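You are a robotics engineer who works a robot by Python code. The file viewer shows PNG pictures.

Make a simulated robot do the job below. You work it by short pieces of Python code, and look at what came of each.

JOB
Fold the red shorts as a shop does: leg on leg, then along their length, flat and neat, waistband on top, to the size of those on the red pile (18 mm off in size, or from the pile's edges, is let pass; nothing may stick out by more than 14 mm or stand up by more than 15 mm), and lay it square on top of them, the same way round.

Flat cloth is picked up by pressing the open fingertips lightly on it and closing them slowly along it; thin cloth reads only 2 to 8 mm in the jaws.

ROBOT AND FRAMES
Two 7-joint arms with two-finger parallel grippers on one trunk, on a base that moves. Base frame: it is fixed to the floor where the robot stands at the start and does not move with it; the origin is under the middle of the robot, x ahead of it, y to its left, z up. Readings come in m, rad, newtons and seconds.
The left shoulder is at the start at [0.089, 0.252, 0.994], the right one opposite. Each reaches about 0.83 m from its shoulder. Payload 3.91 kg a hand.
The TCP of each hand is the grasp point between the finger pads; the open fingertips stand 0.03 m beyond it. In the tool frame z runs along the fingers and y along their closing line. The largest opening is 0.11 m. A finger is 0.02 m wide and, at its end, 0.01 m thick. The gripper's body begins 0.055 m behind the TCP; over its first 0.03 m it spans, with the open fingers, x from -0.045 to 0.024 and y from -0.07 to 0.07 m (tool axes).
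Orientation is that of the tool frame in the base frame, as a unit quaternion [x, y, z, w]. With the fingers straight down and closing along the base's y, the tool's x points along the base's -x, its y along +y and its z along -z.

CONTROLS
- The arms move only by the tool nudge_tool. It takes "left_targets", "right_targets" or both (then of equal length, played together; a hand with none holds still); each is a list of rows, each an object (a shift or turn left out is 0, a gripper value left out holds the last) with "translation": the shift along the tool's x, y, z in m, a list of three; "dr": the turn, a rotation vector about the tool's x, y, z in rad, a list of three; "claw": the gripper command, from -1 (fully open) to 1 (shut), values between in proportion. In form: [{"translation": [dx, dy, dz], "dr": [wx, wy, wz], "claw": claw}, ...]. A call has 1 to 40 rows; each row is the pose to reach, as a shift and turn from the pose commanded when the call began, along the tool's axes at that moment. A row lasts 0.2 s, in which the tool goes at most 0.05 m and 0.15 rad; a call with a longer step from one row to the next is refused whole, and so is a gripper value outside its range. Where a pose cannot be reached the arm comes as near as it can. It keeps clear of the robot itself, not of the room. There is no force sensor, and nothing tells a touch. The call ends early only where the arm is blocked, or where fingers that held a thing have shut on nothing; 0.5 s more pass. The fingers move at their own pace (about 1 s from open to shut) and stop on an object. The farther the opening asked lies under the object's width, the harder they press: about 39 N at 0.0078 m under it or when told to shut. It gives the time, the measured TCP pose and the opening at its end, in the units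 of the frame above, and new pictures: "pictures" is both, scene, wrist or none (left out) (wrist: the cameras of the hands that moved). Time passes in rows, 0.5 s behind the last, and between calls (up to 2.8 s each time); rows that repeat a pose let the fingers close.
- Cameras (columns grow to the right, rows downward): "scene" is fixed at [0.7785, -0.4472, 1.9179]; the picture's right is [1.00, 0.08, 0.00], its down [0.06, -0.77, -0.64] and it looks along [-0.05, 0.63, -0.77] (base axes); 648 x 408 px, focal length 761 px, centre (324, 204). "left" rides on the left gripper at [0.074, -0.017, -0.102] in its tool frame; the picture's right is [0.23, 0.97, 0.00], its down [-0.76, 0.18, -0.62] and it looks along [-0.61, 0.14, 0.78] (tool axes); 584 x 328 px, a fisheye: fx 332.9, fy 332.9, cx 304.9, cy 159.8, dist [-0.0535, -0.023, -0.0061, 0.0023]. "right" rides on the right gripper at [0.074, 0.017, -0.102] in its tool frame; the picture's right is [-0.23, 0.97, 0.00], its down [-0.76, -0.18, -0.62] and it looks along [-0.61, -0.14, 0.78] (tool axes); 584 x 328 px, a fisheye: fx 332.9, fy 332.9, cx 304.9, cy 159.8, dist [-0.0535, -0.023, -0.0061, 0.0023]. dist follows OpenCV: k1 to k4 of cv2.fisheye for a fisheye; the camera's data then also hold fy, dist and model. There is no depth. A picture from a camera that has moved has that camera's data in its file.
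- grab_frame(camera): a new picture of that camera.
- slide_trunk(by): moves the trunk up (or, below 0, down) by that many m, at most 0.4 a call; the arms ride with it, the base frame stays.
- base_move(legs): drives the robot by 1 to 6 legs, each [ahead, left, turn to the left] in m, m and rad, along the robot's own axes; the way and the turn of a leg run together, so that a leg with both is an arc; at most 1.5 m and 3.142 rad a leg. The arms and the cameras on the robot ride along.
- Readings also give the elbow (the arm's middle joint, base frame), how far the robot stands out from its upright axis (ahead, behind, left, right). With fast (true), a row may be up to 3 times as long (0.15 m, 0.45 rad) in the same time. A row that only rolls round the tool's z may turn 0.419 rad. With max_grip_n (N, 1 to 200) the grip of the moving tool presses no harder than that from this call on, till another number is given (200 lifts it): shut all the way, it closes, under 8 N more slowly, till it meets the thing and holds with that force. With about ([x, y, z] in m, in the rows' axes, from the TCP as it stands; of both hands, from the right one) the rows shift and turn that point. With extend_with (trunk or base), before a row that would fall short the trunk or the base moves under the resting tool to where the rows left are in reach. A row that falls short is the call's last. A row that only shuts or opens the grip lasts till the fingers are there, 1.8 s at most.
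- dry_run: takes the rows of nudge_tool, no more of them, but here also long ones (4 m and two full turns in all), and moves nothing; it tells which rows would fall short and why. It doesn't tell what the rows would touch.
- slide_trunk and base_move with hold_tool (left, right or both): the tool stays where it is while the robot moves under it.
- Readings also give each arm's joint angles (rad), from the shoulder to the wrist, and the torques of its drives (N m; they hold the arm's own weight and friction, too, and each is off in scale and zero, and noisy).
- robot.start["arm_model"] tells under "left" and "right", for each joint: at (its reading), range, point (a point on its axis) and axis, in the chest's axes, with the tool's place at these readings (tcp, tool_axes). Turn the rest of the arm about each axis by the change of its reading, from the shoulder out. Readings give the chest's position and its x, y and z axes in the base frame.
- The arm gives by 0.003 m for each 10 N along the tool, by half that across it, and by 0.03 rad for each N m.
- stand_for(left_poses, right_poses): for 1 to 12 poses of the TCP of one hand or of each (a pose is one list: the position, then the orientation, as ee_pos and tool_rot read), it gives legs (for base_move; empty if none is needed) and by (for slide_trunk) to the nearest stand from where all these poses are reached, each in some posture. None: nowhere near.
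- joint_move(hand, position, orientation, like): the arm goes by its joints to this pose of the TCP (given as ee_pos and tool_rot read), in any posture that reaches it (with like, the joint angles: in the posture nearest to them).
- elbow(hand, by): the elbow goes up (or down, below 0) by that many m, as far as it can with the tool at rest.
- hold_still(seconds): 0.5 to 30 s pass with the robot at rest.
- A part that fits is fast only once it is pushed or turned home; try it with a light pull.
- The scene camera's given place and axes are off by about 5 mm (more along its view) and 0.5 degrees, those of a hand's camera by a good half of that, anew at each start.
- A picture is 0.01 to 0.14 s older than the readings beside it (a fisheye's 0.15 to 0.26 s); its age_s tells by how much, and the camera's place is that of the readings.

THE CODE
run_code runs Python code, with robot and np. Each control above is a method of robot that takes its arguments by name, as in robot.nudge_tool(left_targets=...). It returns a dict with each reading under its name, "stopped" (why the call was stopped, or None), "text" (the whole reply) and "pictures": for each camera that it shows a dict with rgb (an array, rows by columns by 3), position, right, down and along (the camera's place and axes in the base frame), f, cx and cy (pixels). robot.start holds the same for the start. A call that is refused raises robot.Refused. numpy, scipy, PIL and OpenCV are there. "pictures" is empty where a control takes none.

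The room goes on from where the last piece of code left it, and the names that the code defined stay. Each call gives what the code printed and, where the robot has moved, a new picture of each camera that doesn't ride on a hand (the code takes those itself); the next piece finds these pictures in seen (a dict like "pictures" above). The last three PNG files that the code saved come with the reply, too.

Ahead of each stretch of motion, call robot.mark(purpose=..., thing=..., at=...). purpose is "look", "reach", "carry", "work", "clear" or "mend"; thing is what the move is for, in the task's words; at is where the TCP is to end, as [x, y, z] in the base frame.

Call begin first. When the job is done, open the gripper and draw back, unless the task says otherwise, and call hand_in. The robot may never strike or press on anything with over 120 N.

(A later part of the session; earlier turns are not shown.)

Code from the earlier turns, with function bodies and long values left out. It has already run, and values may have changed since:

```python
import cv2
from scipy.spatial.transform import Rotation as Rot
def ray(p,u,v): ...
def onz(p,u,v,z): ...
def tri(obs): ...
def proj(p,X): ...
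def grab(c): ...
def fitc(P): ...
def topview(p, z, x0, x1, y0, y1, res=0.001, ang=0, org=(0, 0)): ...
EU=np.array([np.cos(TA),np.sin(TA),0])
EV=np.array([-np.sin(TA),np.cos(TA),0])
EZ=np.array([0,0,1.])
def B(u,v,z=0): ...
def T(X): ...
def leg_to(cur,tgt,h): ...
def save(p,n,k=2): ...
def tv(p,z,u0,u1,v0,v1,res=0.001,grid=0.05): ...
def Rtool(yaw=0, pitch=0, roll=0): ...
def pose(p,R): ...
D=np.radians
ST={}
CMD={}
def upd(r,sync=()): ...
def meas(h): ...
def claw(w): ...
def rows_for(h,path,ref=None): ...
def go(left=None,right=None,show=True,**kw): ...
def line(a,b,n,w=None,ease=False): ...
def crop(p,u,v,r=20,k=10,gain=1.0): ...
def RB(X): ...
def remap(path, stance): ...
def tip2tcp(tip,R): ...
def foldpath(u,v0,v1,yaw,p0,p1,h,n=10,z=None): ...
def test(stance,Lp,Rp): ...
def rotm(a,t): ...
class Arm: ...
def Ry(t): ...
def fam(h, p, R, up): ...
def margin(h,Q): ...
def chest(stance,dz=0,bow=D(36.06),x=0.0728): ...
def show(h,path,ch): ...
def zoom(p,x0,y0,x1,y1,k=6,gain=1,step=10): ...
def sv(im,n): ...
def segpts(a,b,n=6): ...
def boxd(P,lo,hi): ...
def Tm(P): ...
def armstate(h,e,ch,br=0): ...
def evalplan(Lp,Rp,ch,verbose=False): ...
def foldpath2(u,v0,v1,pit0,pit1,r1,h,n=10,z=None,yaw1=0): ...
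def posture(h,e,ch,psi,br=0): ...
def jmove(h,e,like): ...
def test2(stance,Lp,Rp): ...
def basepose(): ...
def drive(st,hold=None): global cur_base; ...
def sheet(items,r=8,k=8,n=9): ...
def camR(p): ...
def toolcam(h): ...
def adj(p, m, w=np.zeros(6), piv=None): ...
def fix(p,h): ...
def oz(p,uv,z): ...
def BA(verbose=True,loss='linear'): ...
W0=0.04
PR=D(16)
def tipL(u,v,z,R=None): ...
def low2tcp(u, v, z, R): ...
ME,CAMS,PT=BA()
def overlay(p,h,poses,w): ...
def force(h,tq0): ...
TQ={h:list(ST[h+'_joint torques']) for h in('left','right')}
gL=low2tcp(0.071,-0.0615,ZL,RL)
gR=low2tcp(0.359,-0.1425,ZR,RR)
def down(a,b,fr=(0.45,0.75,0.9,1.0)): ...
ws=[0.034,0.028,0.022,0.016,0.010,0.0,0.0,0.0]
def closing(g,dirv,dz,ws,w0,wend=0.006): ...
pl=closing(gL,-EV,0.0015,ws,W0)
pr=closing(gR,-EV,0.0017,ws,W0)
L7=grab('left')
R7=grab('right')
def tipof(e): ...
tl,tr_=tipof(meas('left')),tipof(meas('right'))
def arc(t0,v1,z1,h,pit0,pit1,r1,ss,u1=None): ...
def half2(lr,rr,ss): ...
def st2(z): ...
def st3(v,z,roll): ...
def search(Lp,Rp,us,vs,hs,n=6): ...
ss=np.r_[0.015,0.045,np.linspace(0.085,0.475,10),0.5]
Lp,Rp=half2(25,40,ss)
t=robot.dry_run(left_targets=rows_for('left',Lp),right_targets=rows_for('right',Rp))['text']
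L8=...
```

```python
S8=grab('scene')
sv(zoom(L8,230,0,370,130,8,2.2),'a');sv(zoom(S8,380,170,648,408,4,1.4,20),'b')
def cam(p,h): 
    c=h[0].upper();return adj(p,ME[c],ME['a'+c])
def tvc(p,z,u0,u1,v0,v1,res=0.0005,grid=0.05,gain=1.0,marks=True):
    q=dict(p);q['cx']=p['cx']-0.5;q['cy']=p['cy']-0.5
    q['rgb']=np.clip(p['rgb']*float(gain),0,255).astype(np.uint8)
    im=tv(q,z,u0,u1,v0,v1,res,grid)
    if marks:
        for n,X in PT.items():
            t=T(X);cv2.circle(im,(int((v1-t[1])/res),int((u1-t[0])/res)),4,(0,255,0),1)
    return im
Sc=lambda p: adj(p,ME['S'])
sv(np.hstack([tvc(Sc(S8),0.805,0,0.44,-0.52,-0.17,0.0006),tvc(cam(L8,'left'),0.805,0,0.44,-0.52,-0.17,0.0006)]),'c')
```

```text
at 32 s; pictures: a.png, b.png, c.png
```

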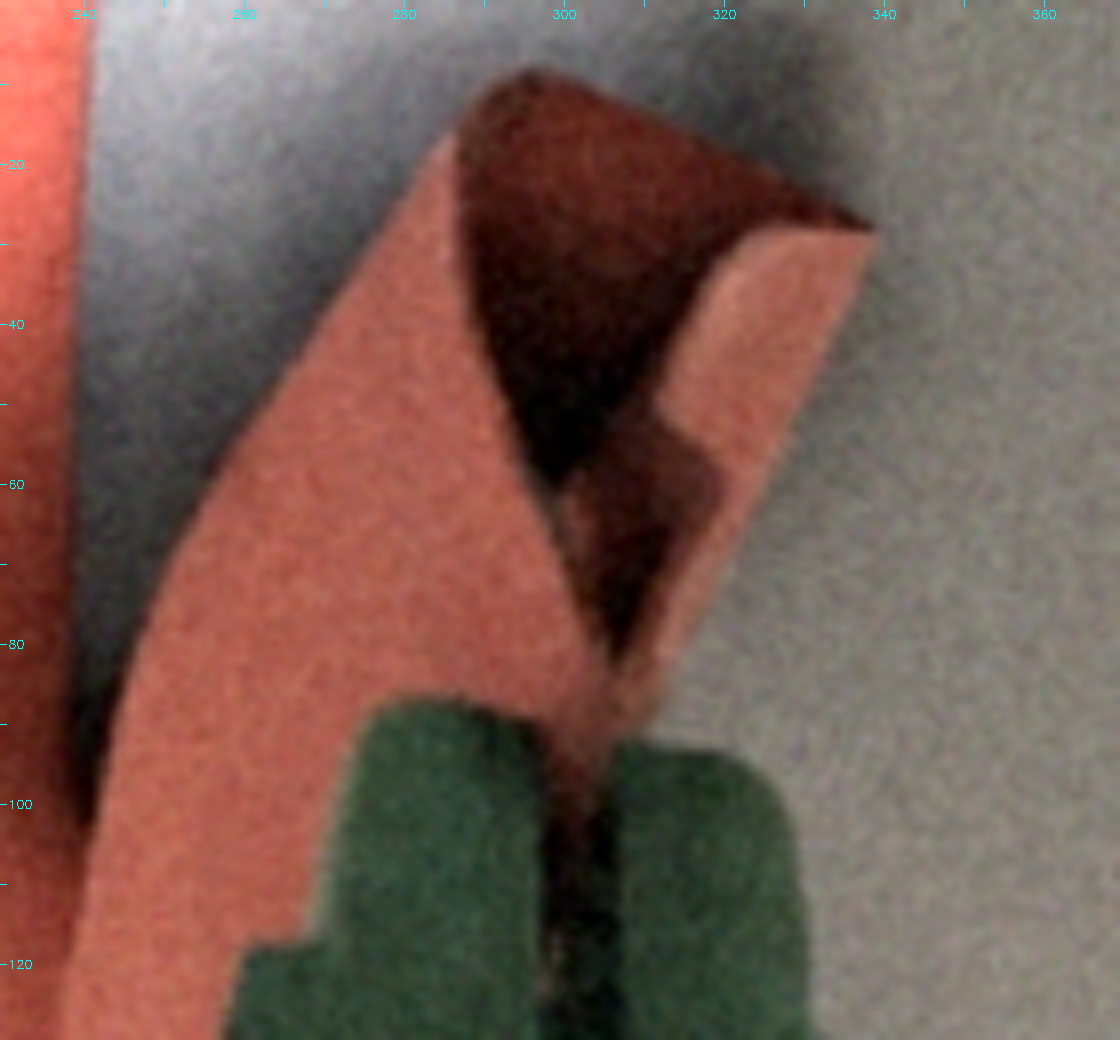

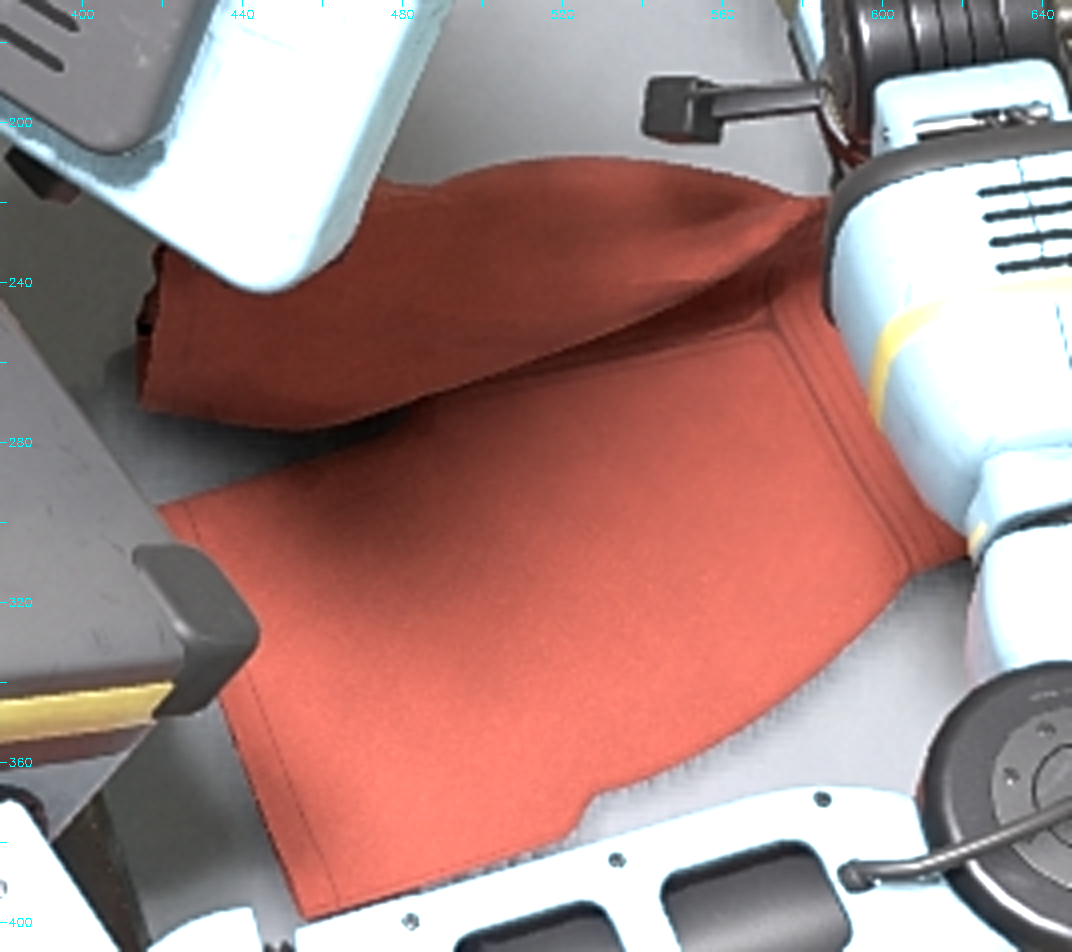

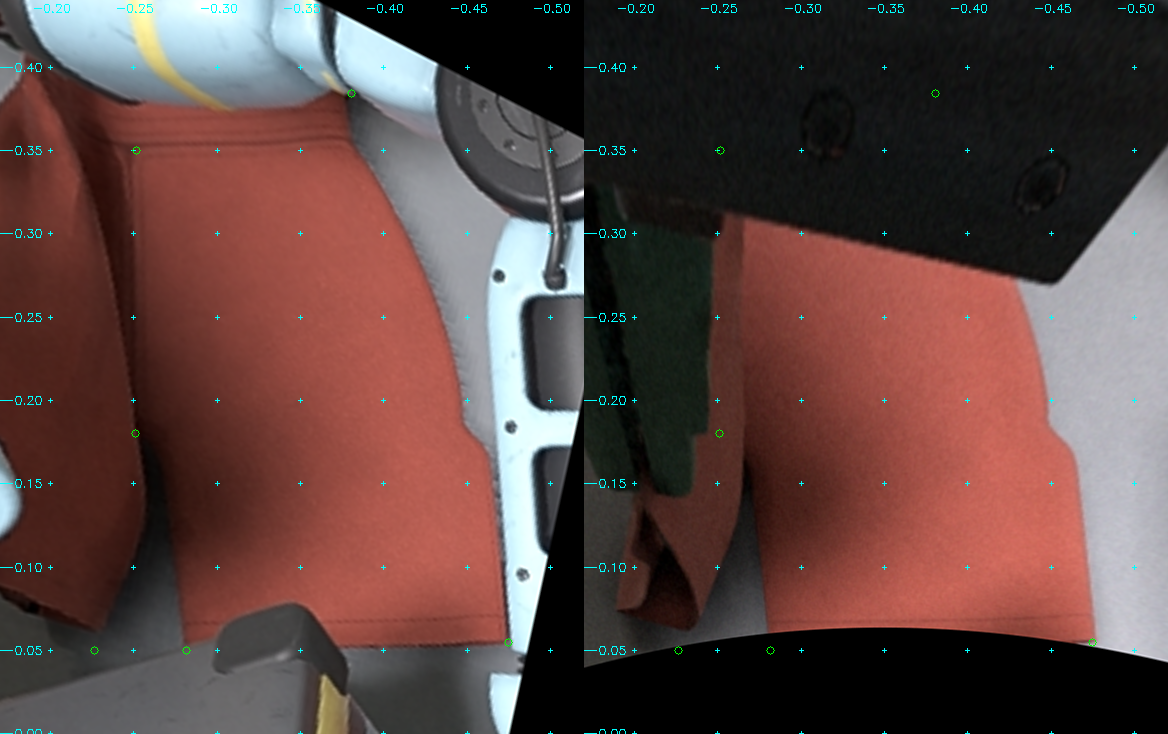

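```python
sv(zoom(S8,395,215,455,285,14,2.2),'a')
cl=cam(L8,'left');cs=Sc(S8)
for uv in [(295,8),(339,28),(287,17),(311,50),(320,60),(322,28),(306,83)]:
    print(uv,[ (np.round(oz(cl,uv,z)[:2],3).tolist(),z,np.round(np.array(proj(cs,onz(cl,uv[0]+.5,uv[1]+.5,z)))-.5).tolist()) for z in (0.805,0.83,0.86,0.9,0.94)])
print('tip in scene',proj(cs,meas('left')[0]+0.03*meas('left')[1][:,2]))
```

```text
(295, 8) [([0.062, -0.233], 0.805, [415.0, 273.0]), ([0.055, -0.239], 0.83, [414.0, 268.0]), ([0.048, -0.246], 0.86, [412.0, 262.0]), ([0.037, -0.255], 0.9, [410.0, 254.0]), ([0.027, -0.263], 0.94, [408.0, 245.0])]
(339, 28) [([0.074, -0.189], 0.805, [415.0, 252.0]), ([0.066, -0.199], 0.83, [413.0, 249.0]), ([0.057, -0.21], 0.86, [412.0, 245.0]), ([0.045, -0.226], 0.9, [410.0, 239.0]), ([0.033, -0.241], 0.94, [408.0, 233.0])]
(287, 17) [([0.071, -0.238], 0.805, [421.0, 274.0]), ([0.064, -0.243], 0.83, [420.0, 269.0]), ([0.055, -0.25], 0.86, [418.0, 263.0]), ([0.044, -0.258], 0.9, [415.0, 255.0]), ([0.032, -0.266], 0.94, [411.0, 246.0])]
(311, 50) [([0.1, -0.21], 0.805, [432.0, 258.0]), ([0.09, -0.217], 0.83, [430.0, 255.0]), ([0.078, -0.227], 0.86, [427.0, 250.0]), ([0.062, -0.239], 0.9, [422.0, 244.0]), ([0.047, -0.251], 0.94, [418.0, 237.0])]
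(320, 60) [([0.109, -0.198], 0.805, [435.0, 252.0]), ([0.098, -0.207], 0.83, [432.0, 249.0]), ([0.085, -0.218], 0.86, [429.0, 245.0]), ([0.068, -0.232], 0.9, [424.0, 240.0]), ([0.051, -0.246], 0.94, [419.0, 233.0])]
(322, 28) [([0.077, -0.205], 0.805, [419.0, 258.0]), ([0.069, -0.213], 0.83, [417.0, 255.0]), ([0.06, -0.223], 0.86, [415.0, 250.0]), ([0.047, -0.236], 0.9, [413.0, 244.0]), ([0.035, -0.249], 0.94, [410.0, 237.0])]
(306, 83) [([0.135, -0.206], 0.805, [450.0, 253.0]), ([0.122, -0.214], 0.83, [447.0, 250.0]), ([0.107, -0.224], 0.86, [442.0, 246.0]), ([0.086, -0.237], 0.9, [435.0, 240.0]), ([0.065, -0.249], 0.94, [428.0, 234.0])]
tip in scene (np.float64(434.2809172818836), np.float64(230.87233236196886))
at 32 s; pictures: a.png
```

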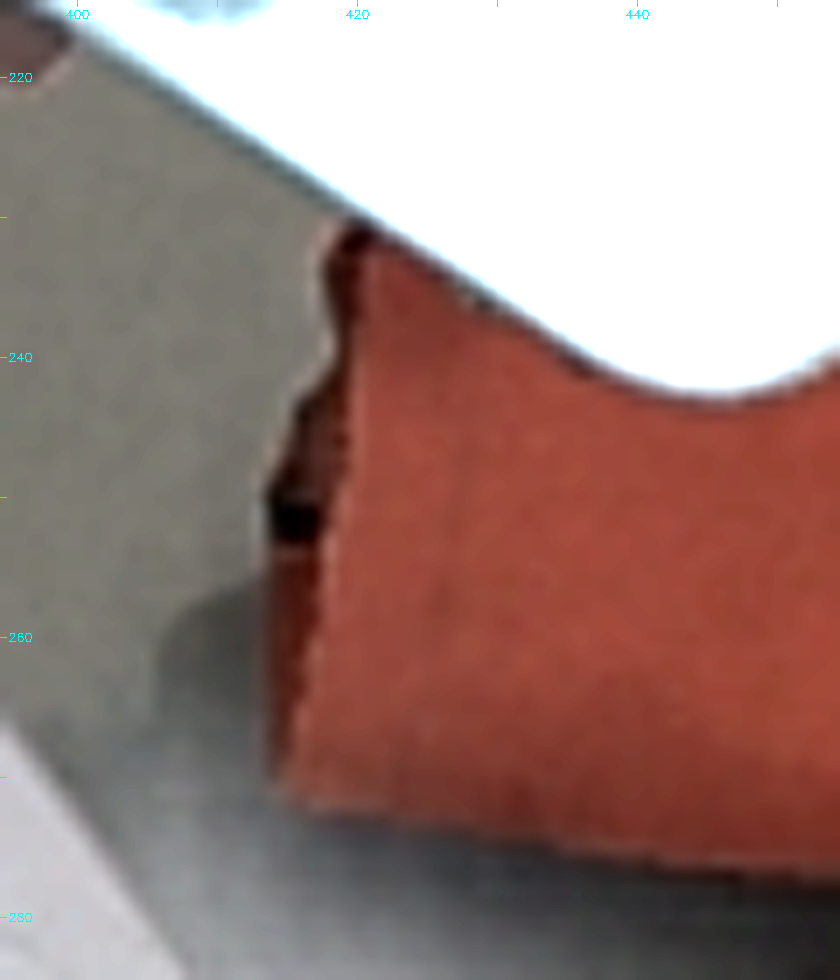

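```python
def gam(p,g=0.5,k=1.0):
    q=dict(p);a=cv2.bilateralFilter(p['rgb'],5,12,2).astype(float)/255;q['rgb']=np.clip(255*k*a**g,0,255).astype(np.uint8);return q
sv(zoom(gam(L7,0.5,1.7),240,35,360,125,10),'a');sv(zoom(gam(L7,0.6,1.5),0,0,584,328,2,1,50),'b');sv(zoom(gam(R7,0.6,1.3),0,0,584,328,2,1,50),'c')
```

```text
at 32 s; pictures: a.png, b.png, c.png
```

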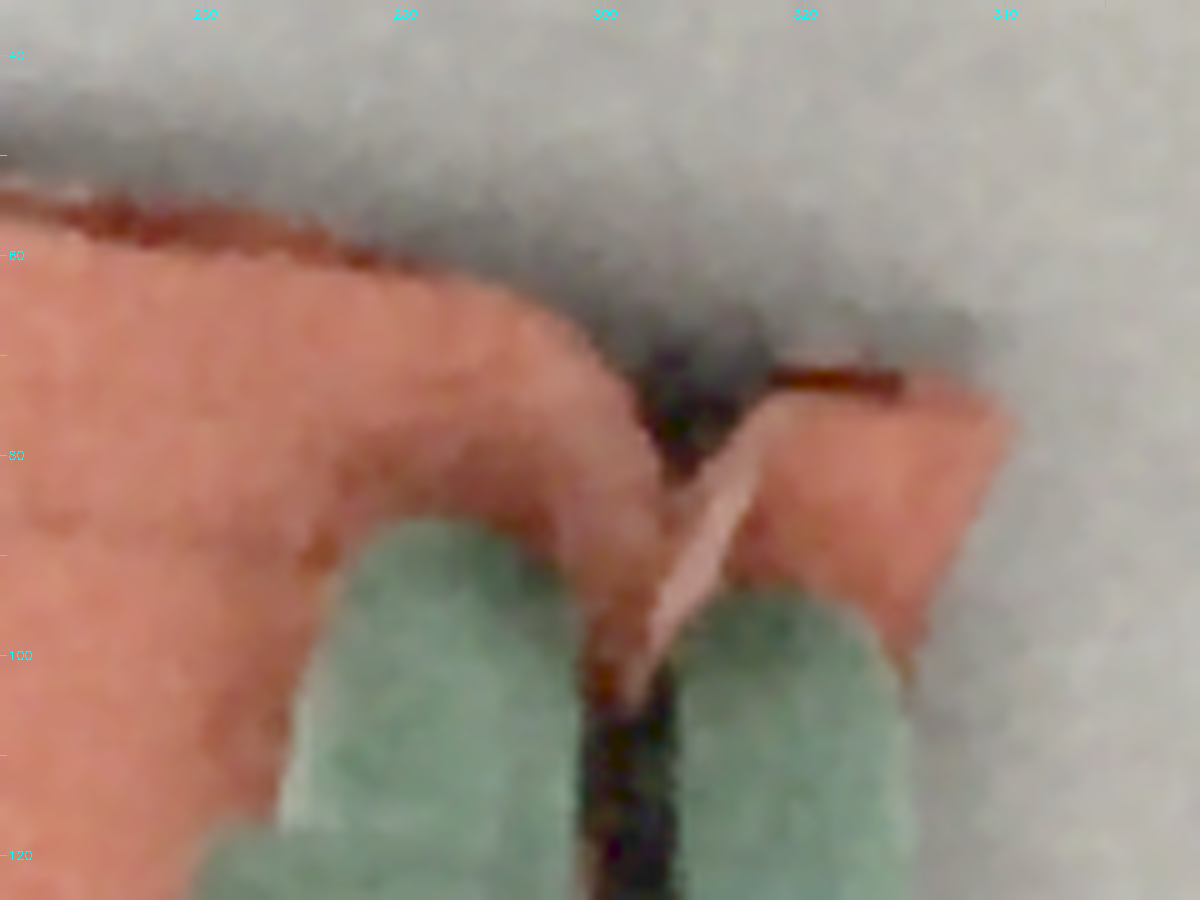

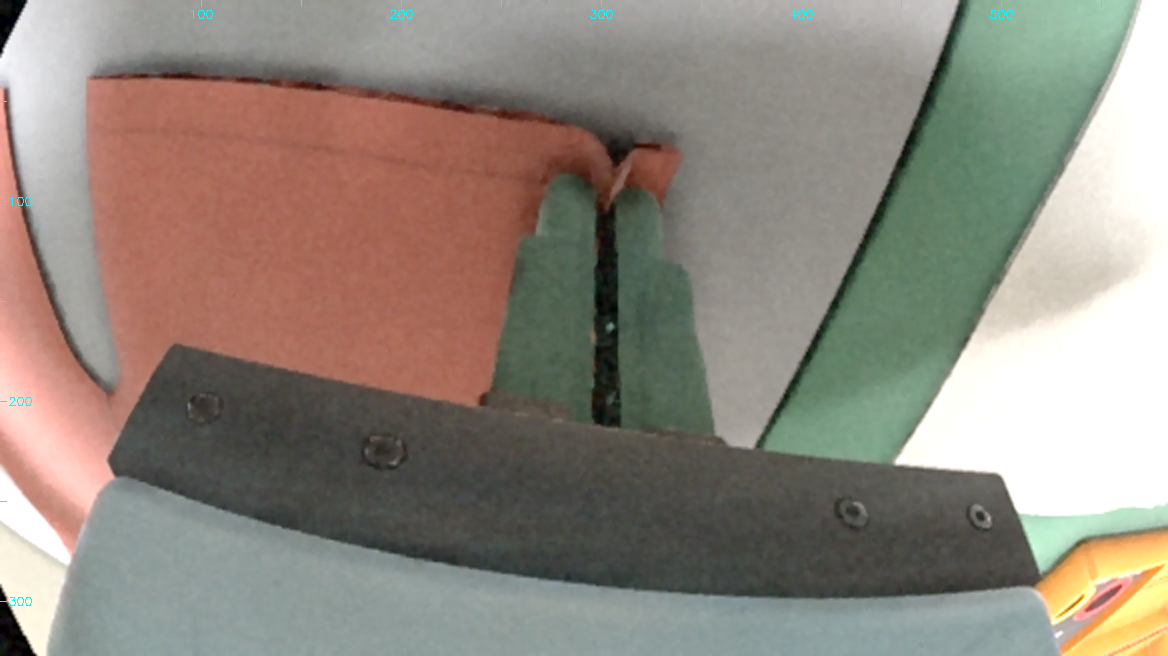

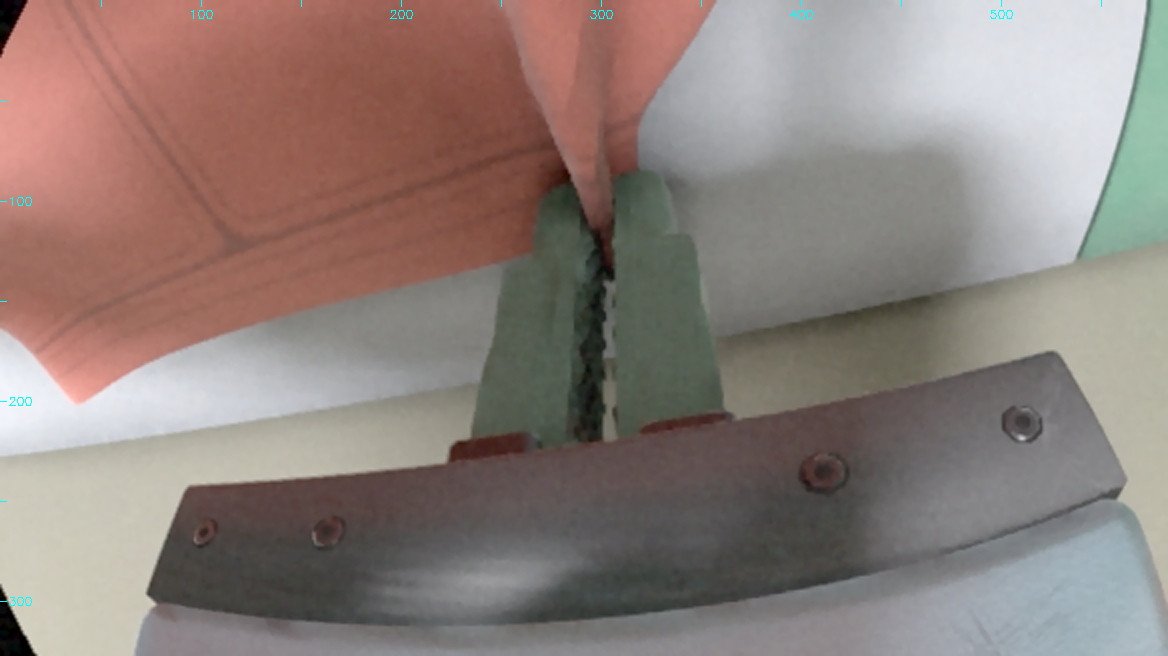

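```python
ST2=(-0.305,-0.42,D(5))
def arc2(t0,vc,R0,R1,z0,z1,pit0,pit1,r0,r1,ss,du=0):
    out=[]
    for s in ss:
        a=s*np.pi/2;Rr=R0+(R1-R0)*min(1,s*1.5)**0.7*0.7+(R1-R0)*0.3*s
        v=vc-Rr*np.sin(a);z=z0+(z1-z0)*s+Rr*np.cos(a)
        k=min(1,s/0.85);R=Rtool(0,pit0+(pit1-pit0)*k,r0+(r1-r0)*k);out.append((tip2tcp(B(t0[0]+du*s,v,z),R),R))
    return out
a0,b0=tipof(CMD['left']),tipof(CMD['right']);print(a0,b0)
k=0.35/0.75
ss=np.r_[0.03,0.09,np.linspace(0.17,0.89,10),0.95,0.985,1.0]
def second():
    return (arc2(a0,a0[1],a0[2]-0.8,0.430+a0[1],0.8,0.816,D(5)*k,D(5),D(25)*k,D(25),ss,0.003),
            arc2(b0,b0[1],b0[2]-0.807,0.338+b0[1],0.807,0.829,PR,PR,D(40)*k,D(40),ss,0.001))
Lp,Rp=second()
for l,r_ in zip(Lp,Rp): print(tipof(l),tipof(r_))
print(robot.dry_run(left_targets=rows_for('left',remap(Lp,ST2)),right_targets=rows_for('right',remap(Rp,ST2)))['text'])
```

```text
[ 0.0709 -0.2541  0.9548] [ 0.3674 -0.248   0.89  ]
[ 0.071  -0.2615  0.957 ] [ 0.3675 -0.252   0.8912]
[ 0.0712 -0.2765  0.9589] [ 0.3675 -0.2599  0.8925]
[ 0.0715 -0.2967  0.9585] [ 0.3676 -0.2705  0.8929]
[ 0.0717 -0.3168  0.9553] [ 0.3677 -0.2809  0.8919]
[ 0.0719 -0.3363  0.9494] [ 0.3678 -0.291   0.8895]
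[ 0.0722 -0.3549  0.9408] [ 0.3678 -0.3005  0.8859]
[ 0.0724 -0.3723  0.9298] [ 0.3679 -0.3092  0.8809]
[ 0.0727 -0.3881  0.9164] [ 0.368  -0.3171  0.8749]
[ 0.0729 -0.402   0.901 ] [ 0.3681 -0.324   0.8679]
[ 0.0731 -0.4129  0.8834] [ 0.3682 -0.3295  0.8599]
[ 0.0734 -0.4211  0.8643] [ 0.3682 -0.3336  0.8512]
[ 0.0736 -0.4267  0.8444] [ 0.3683 -0.3364  0.842 ]
[ 0.0738 -0.4291  0.829 ] [ 0.3684 -0.3376  0.835 ]
[ 0.0739 -0.4299  0.8199] [ 0.3684 -0.3379  0.8308]
[ 0.0739 -0.43    0.816 ] [ 0.3684 -0.338   0.829 ]
every row is in reach
at 32 s; pictures: scene
```

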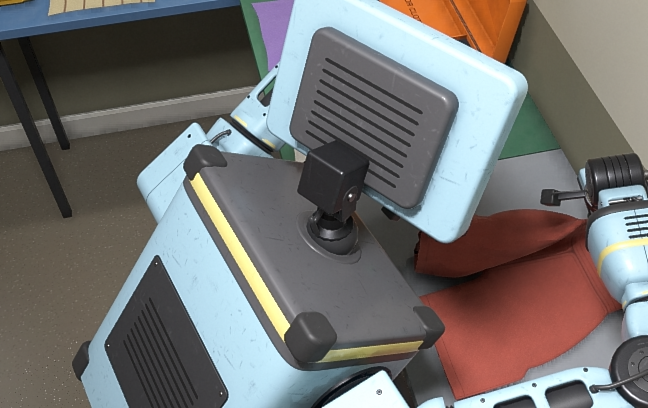

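```python
def arc3(t0,zc,v1,z1,pit0,pit1,r0,r1,ss,du=0):
    out=[];vc=t0[1];R0=t0[2]-zc;R1=np.hypot(v1-vc,z1-zc);ae=np.arctan2(vc-v1,z1-zc)
    for s in ss:
        a=s*ae;Rr=R0+(R1-R0)*(0.6*min(1,s*2.5)+0.4*s)
        k=min(1,s/0.85);R=Rtool(0,pit0+(pit1-pit0)*k,r0+(r1-r0)*k);out.append((tip2tcp(B(t0[0]+du*s,vc-Rr*np.sin(a),zc+Rr*np.cos(a)),R),R))
    return out
Lp=arc3(a0,0.8,-0.428,0.817,D(5)*k,D(5),D(25)*k,D(25),ss,0.003);Rp=arc3(b0,0.807,-0.335,0.829,PR,PR,D(40)*k,D(40),ss,0.001)
robot.mark(purpose='work',thing='red shorts, fold leg on leg',at=Lp[-1][0].tolist())
old=dict(CMD)
r=drive(ST2,'both')
print([np.round(1000*(T(meas(h)[0])-T(old[h][0])),1) for h in old],ST['left_grip_width'],ST['right_grip_width'])
t=robot.dry_run(left_targets=rows_for('left',Lp),right_targets=rows_for('right',Rp))['text'];print(t)
if t.startswith('every') and not r['stopped']:
    go(Lp,Rp)
L9=grab('left');R9=grab('right');S9=grab('scene');sv(zoom(gam(L9,0.7,1.2),0,0,584,328,2,1,50),'a');sv(zoom(gam(R9,0.7,1.2),0,0,584,328,2,1,50),'b');print(ST['left_joint angles'],ST['right_joint angles'],T(ST['right_elbow']))
```

```text
[-0.04909535617924242, -0.034745521201913564, -0.19603839793106514] None [-0.3055 -0.4262  0.    ] 4.931854964062702 [ 0.0706 -0.2616  0.9837] [ 0.3601 -0.2589  0.9177] 34.8
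[array([ 0.9, -1.4, -0.5]), array([ 0.9, -1.7,  0.4])] 0.0027 0.0051
every row is in reach
left cmd [ 0.0713 -0.4406  0.8441] err mm [ 0.5 -0.3  0.1] rot err [ 0.004  0.    -0.001] w 0.0027 tq [14.06, 2.14, 7.77, -2.42, 0.06, -0.24, 0.01]
right cmd [ 0.3602 -0.3535  0.8511] err mm [-0.8 -0.1  1. ] rot err [-0.005 -0.001 -0.001] w 0.0049 tq [20.05, 0.82, 7.06, 3.2, -0.03, 1.06, -0.05]
[2.489, -0.164, -1.745, 1.719, 1.813, -1.763, 1.719] [2.133, 0.346, -1.484, 1.326, 1.573, -0.885, 1.138] [ 0.1309 -0.7244  0.9801]
at 39 s; pictures: scene, a.png, b.png
```

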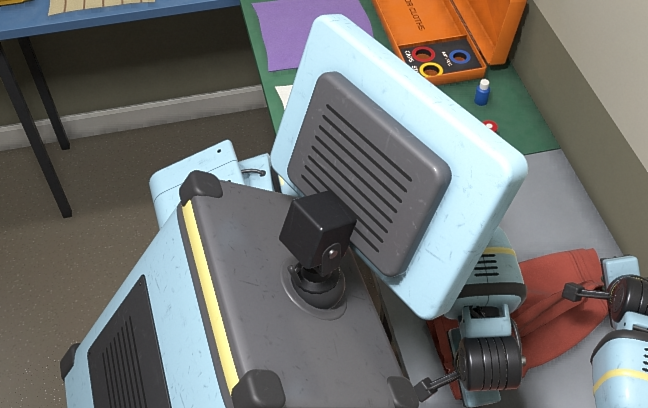

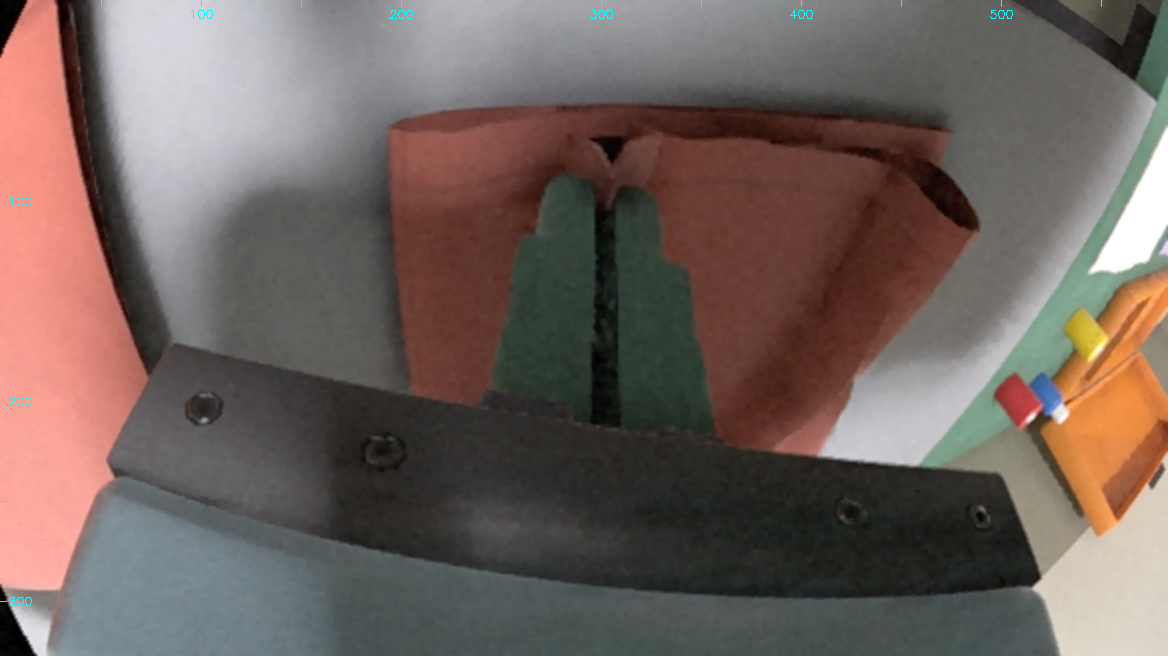

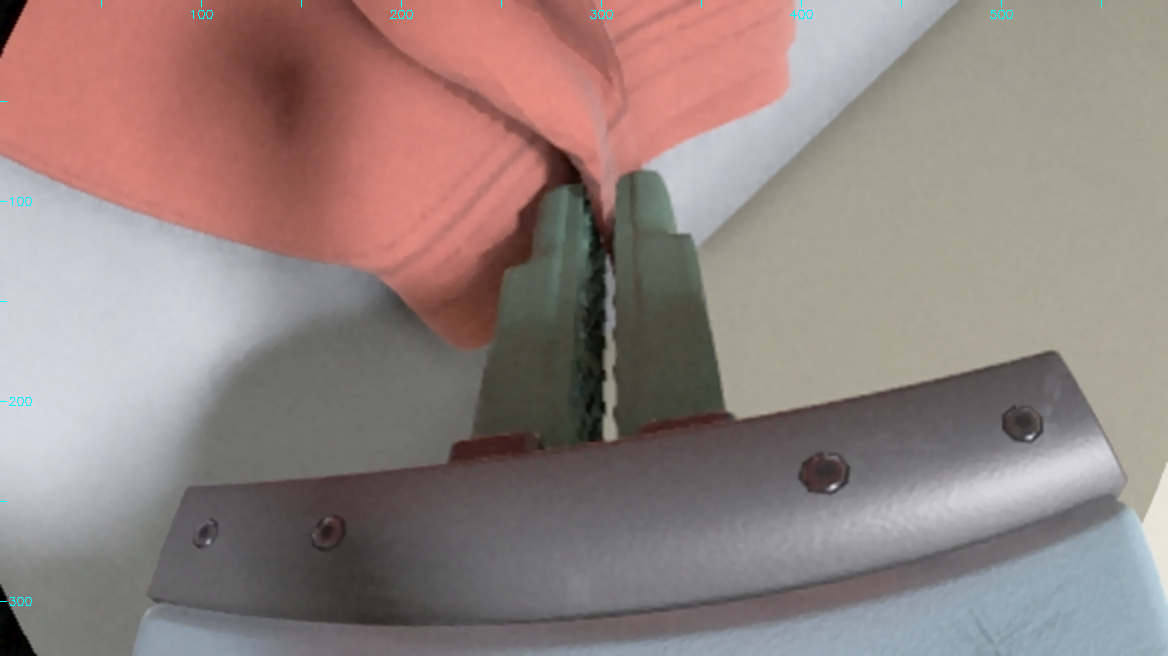

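```python
sv(zoom(gam(L9,0.6,1.5),180,30,500,230,4,1,20),'a');sv(zoom(gam(S9,0.7,1.3),410,230,648,408,5,1,20),'b')
sv(np.hstack([tvc(cam(L9,'left'),0.81,0,0.44,-0.52,-0.17,0.0006,gain=1.5),tvc(cam(R9,'right'),0.81,0,0.44,-0.52,-0.17,0.0006)]),'c')
```

```text
at 39 s; pictures: a.png, b.png, c.png
```

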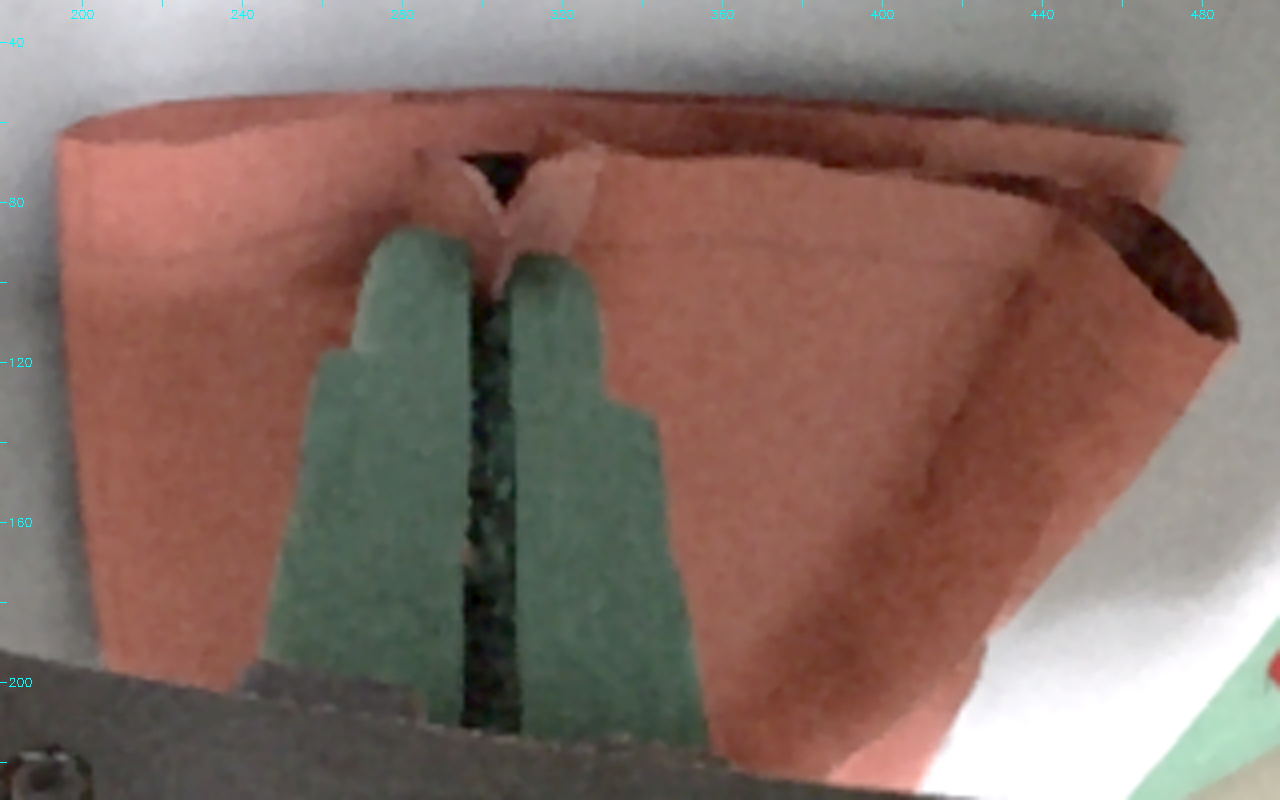

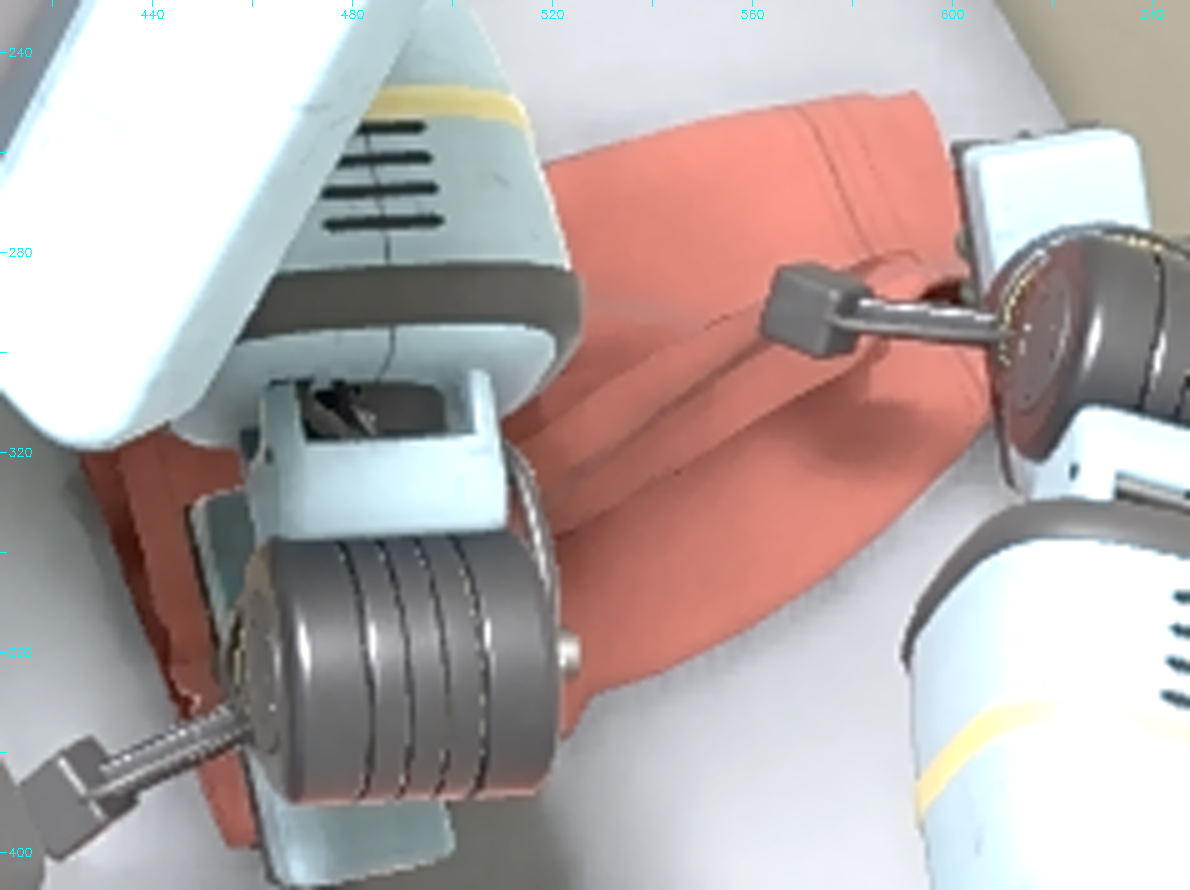

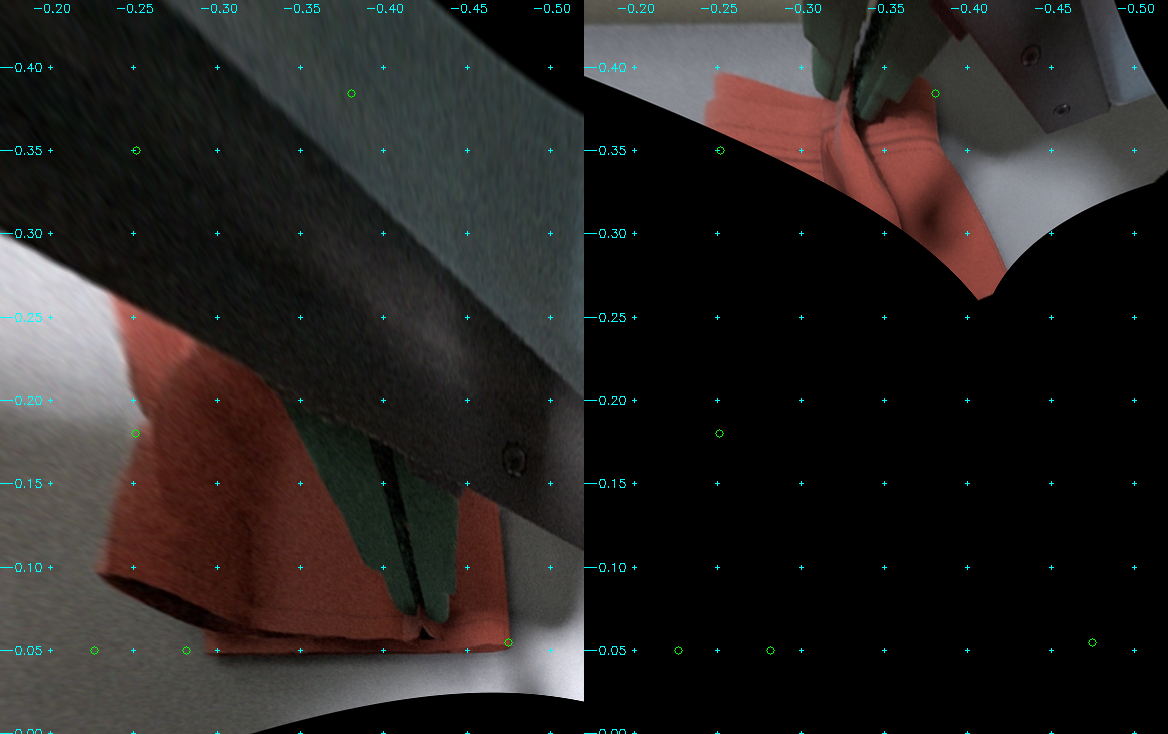

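```python
def tp(u,v,z,R,w=None): return (tip2tcp(B(u,v,z),R),R,w)
pl=[];pr=[]
for s in (0.15,0.35,0.55,0.75,0.9,1.0):
    w=0.006+(0.05-0.006)*min(1,s*1.2);ro=1-s
    pl.append(tp(0.0739,-0.4265-w/2*np.cos(D(25)*ro),0.817,Rtool(0,D(5)*ro,D(25)*ro),w))
    pr.append(tp(0.3684,-0.333-w/2*np.cos(D(40)*ro),0.829-0.004*s,Rtool(0,PR,D(40)*ro),w))
t=robot.dry_run(left_targets=rows_for('left',pl),right_targets=rows_for('right',pr))['text'];print(t)
def look(tag,g=0.7,k=1.2):
    out=[grab('left'),grab('right'),grab('scene')]
    sv(np.vstack([zoom(gam(out[0],g,k),0,0,584,260,2,1,50),zoom(gam(out[1],g,k),0,0,584,260,2,1,50)]),'a');sv(zoom(gam(out[2],g,k),380,200,648,408,4,1,20),'b')
    LOG[tag]=out+[dict(ST)];return out
LOG={}
if t.startswith('every'):
    robot.mark(purpose='work',thing='red shorts, let the pinched seam fall open',at=pl[-1][0].tolist())
    go(pl,pr);L10,R10,S10=look(10)
```

```text
every row is in reach
left cmd [ 0.0739 -0.4515  0.847 ] err mm [ 0.4 -0.5  0.1] rot err [ 0.003 -0.004  0.003] w 0.0497 tq [15.59, 0.74, 9.03, -1.52, 0.03, -0.05, 0.02]
right cmd [ 0.3601 -0.358   0.8538] err mm [ 0.1 -0.5 -0. ] rot err [ 0.002 -0.     0.   ] w 0.0497 tq [20.34, 2.25, 5.14, 2.04, -0.32, 0.34, -0.06]
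at 41 s; pictures: scene, a.png, b.png
```

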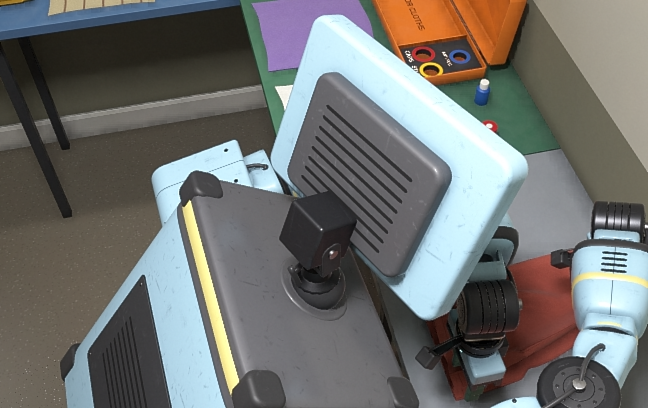

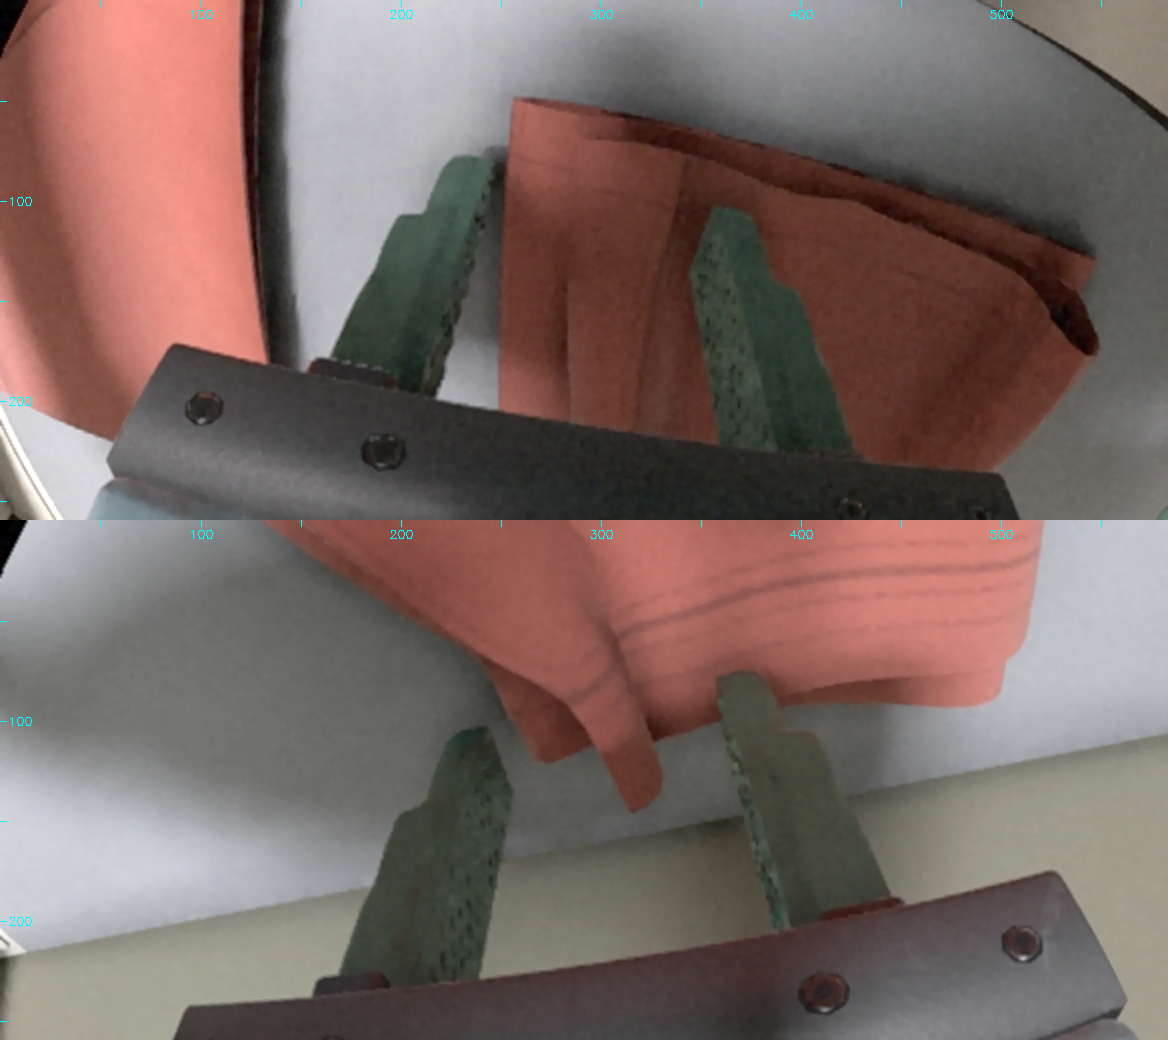

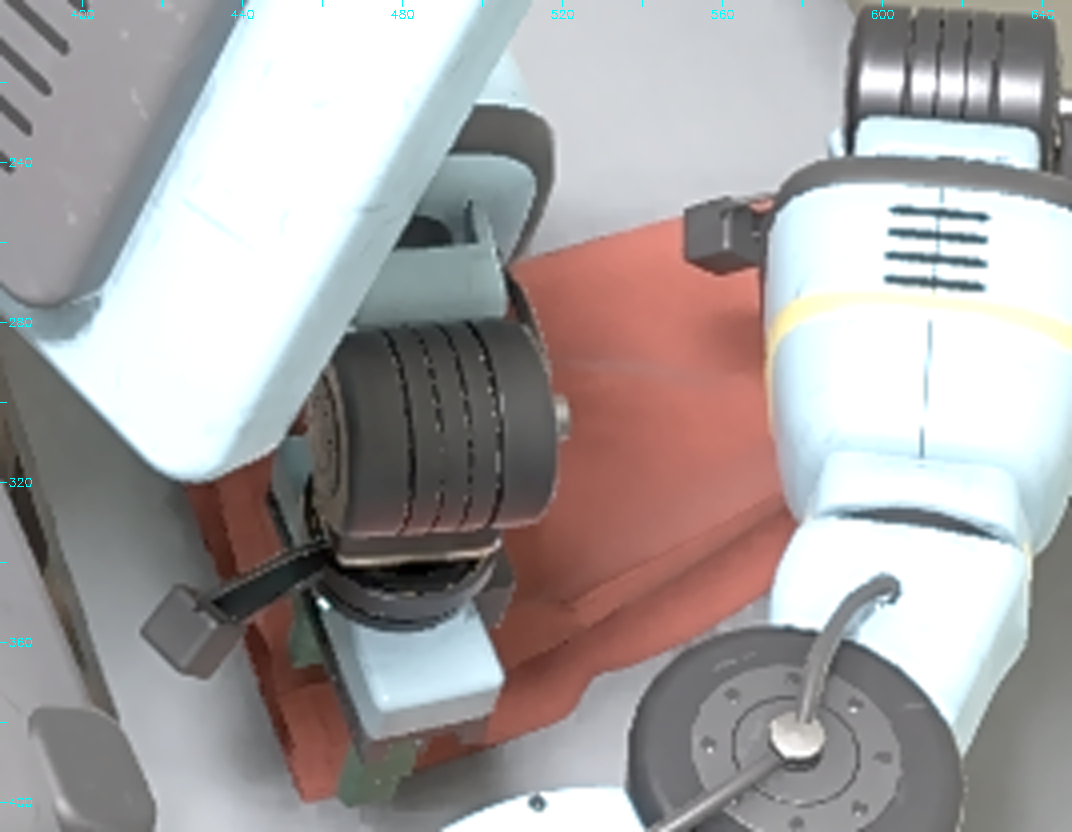

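```python
sv(zoom(gam(L10,0.6,1.5),230,30,570,250,4,1,20),'a');sv(zoom(gam(R10,0.8,1.2),200,0,540,170,4,1,20),'b')
sv(np.hstack([tvc(cam(L10,'left'),0.81,0,0.44,-0.52,-0.17,0.0006,gain=1.5),tvc(Sc(S10),0.81,0,0.44,-0.52,-0.17,0.0006,gain=1.3)]),'c')
print(tri([(cam(L9,'left'),489.5,114.5),(cam(L10,'left'),549,175)]),T(tri([(cam(L9,'left'),489.5,114.5),(cam(L10,'left'),549,175)])[0]))
for uv in[(317,146),(330,128),(270,121),(500,85),(512,60)]: print(uv,[oz(cam(R10,'right'),uv,z) for z in(0.808,0.82,0.835)])
```

```text
(array([0.8942, 0.234 , 0.8468]), [0.0006423525137661269, 0.0006423525137658448]) [ 0.0606 -0.3131  0.8468]
(317, 146) [array([ 0.4167, -0.3612,  0.808 ]), array([ 0.4015, -0.3593,  0.82  ]), array([ 0.3825, -0.3569,  0.835 ])]
(330, 128) [array([ 0.4035, -0.3515,  0.808 ]), array([ 0.3897, -0.3506,  0.82  ]), array([ 0.3723, -0.3494,  0.835 ])]
(270, 121) [array([ 0.389 , -0.3804,  0.808 ]), array([ 0.3766, -0.3765,  0.82  ]), array([ 0.3612, -0.3717,  0.835 ])]
(500, 85) [array([ 0.3921, -0.2517,  0.808 ]), array([ 0.3795, -0.261 ,  0.82  ]), array([ 0.3636, -0.2727,  0.835 ])]
(512, 60) [array([ 0.3742, -0.247 ,  0.808 ]), array([ 0.3634, -0.2568,  0.82  ]), array([ 0.3498, -0.2691,  0.835 ])]
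at 41 s; pictures: a.png, b.png, c.png
```

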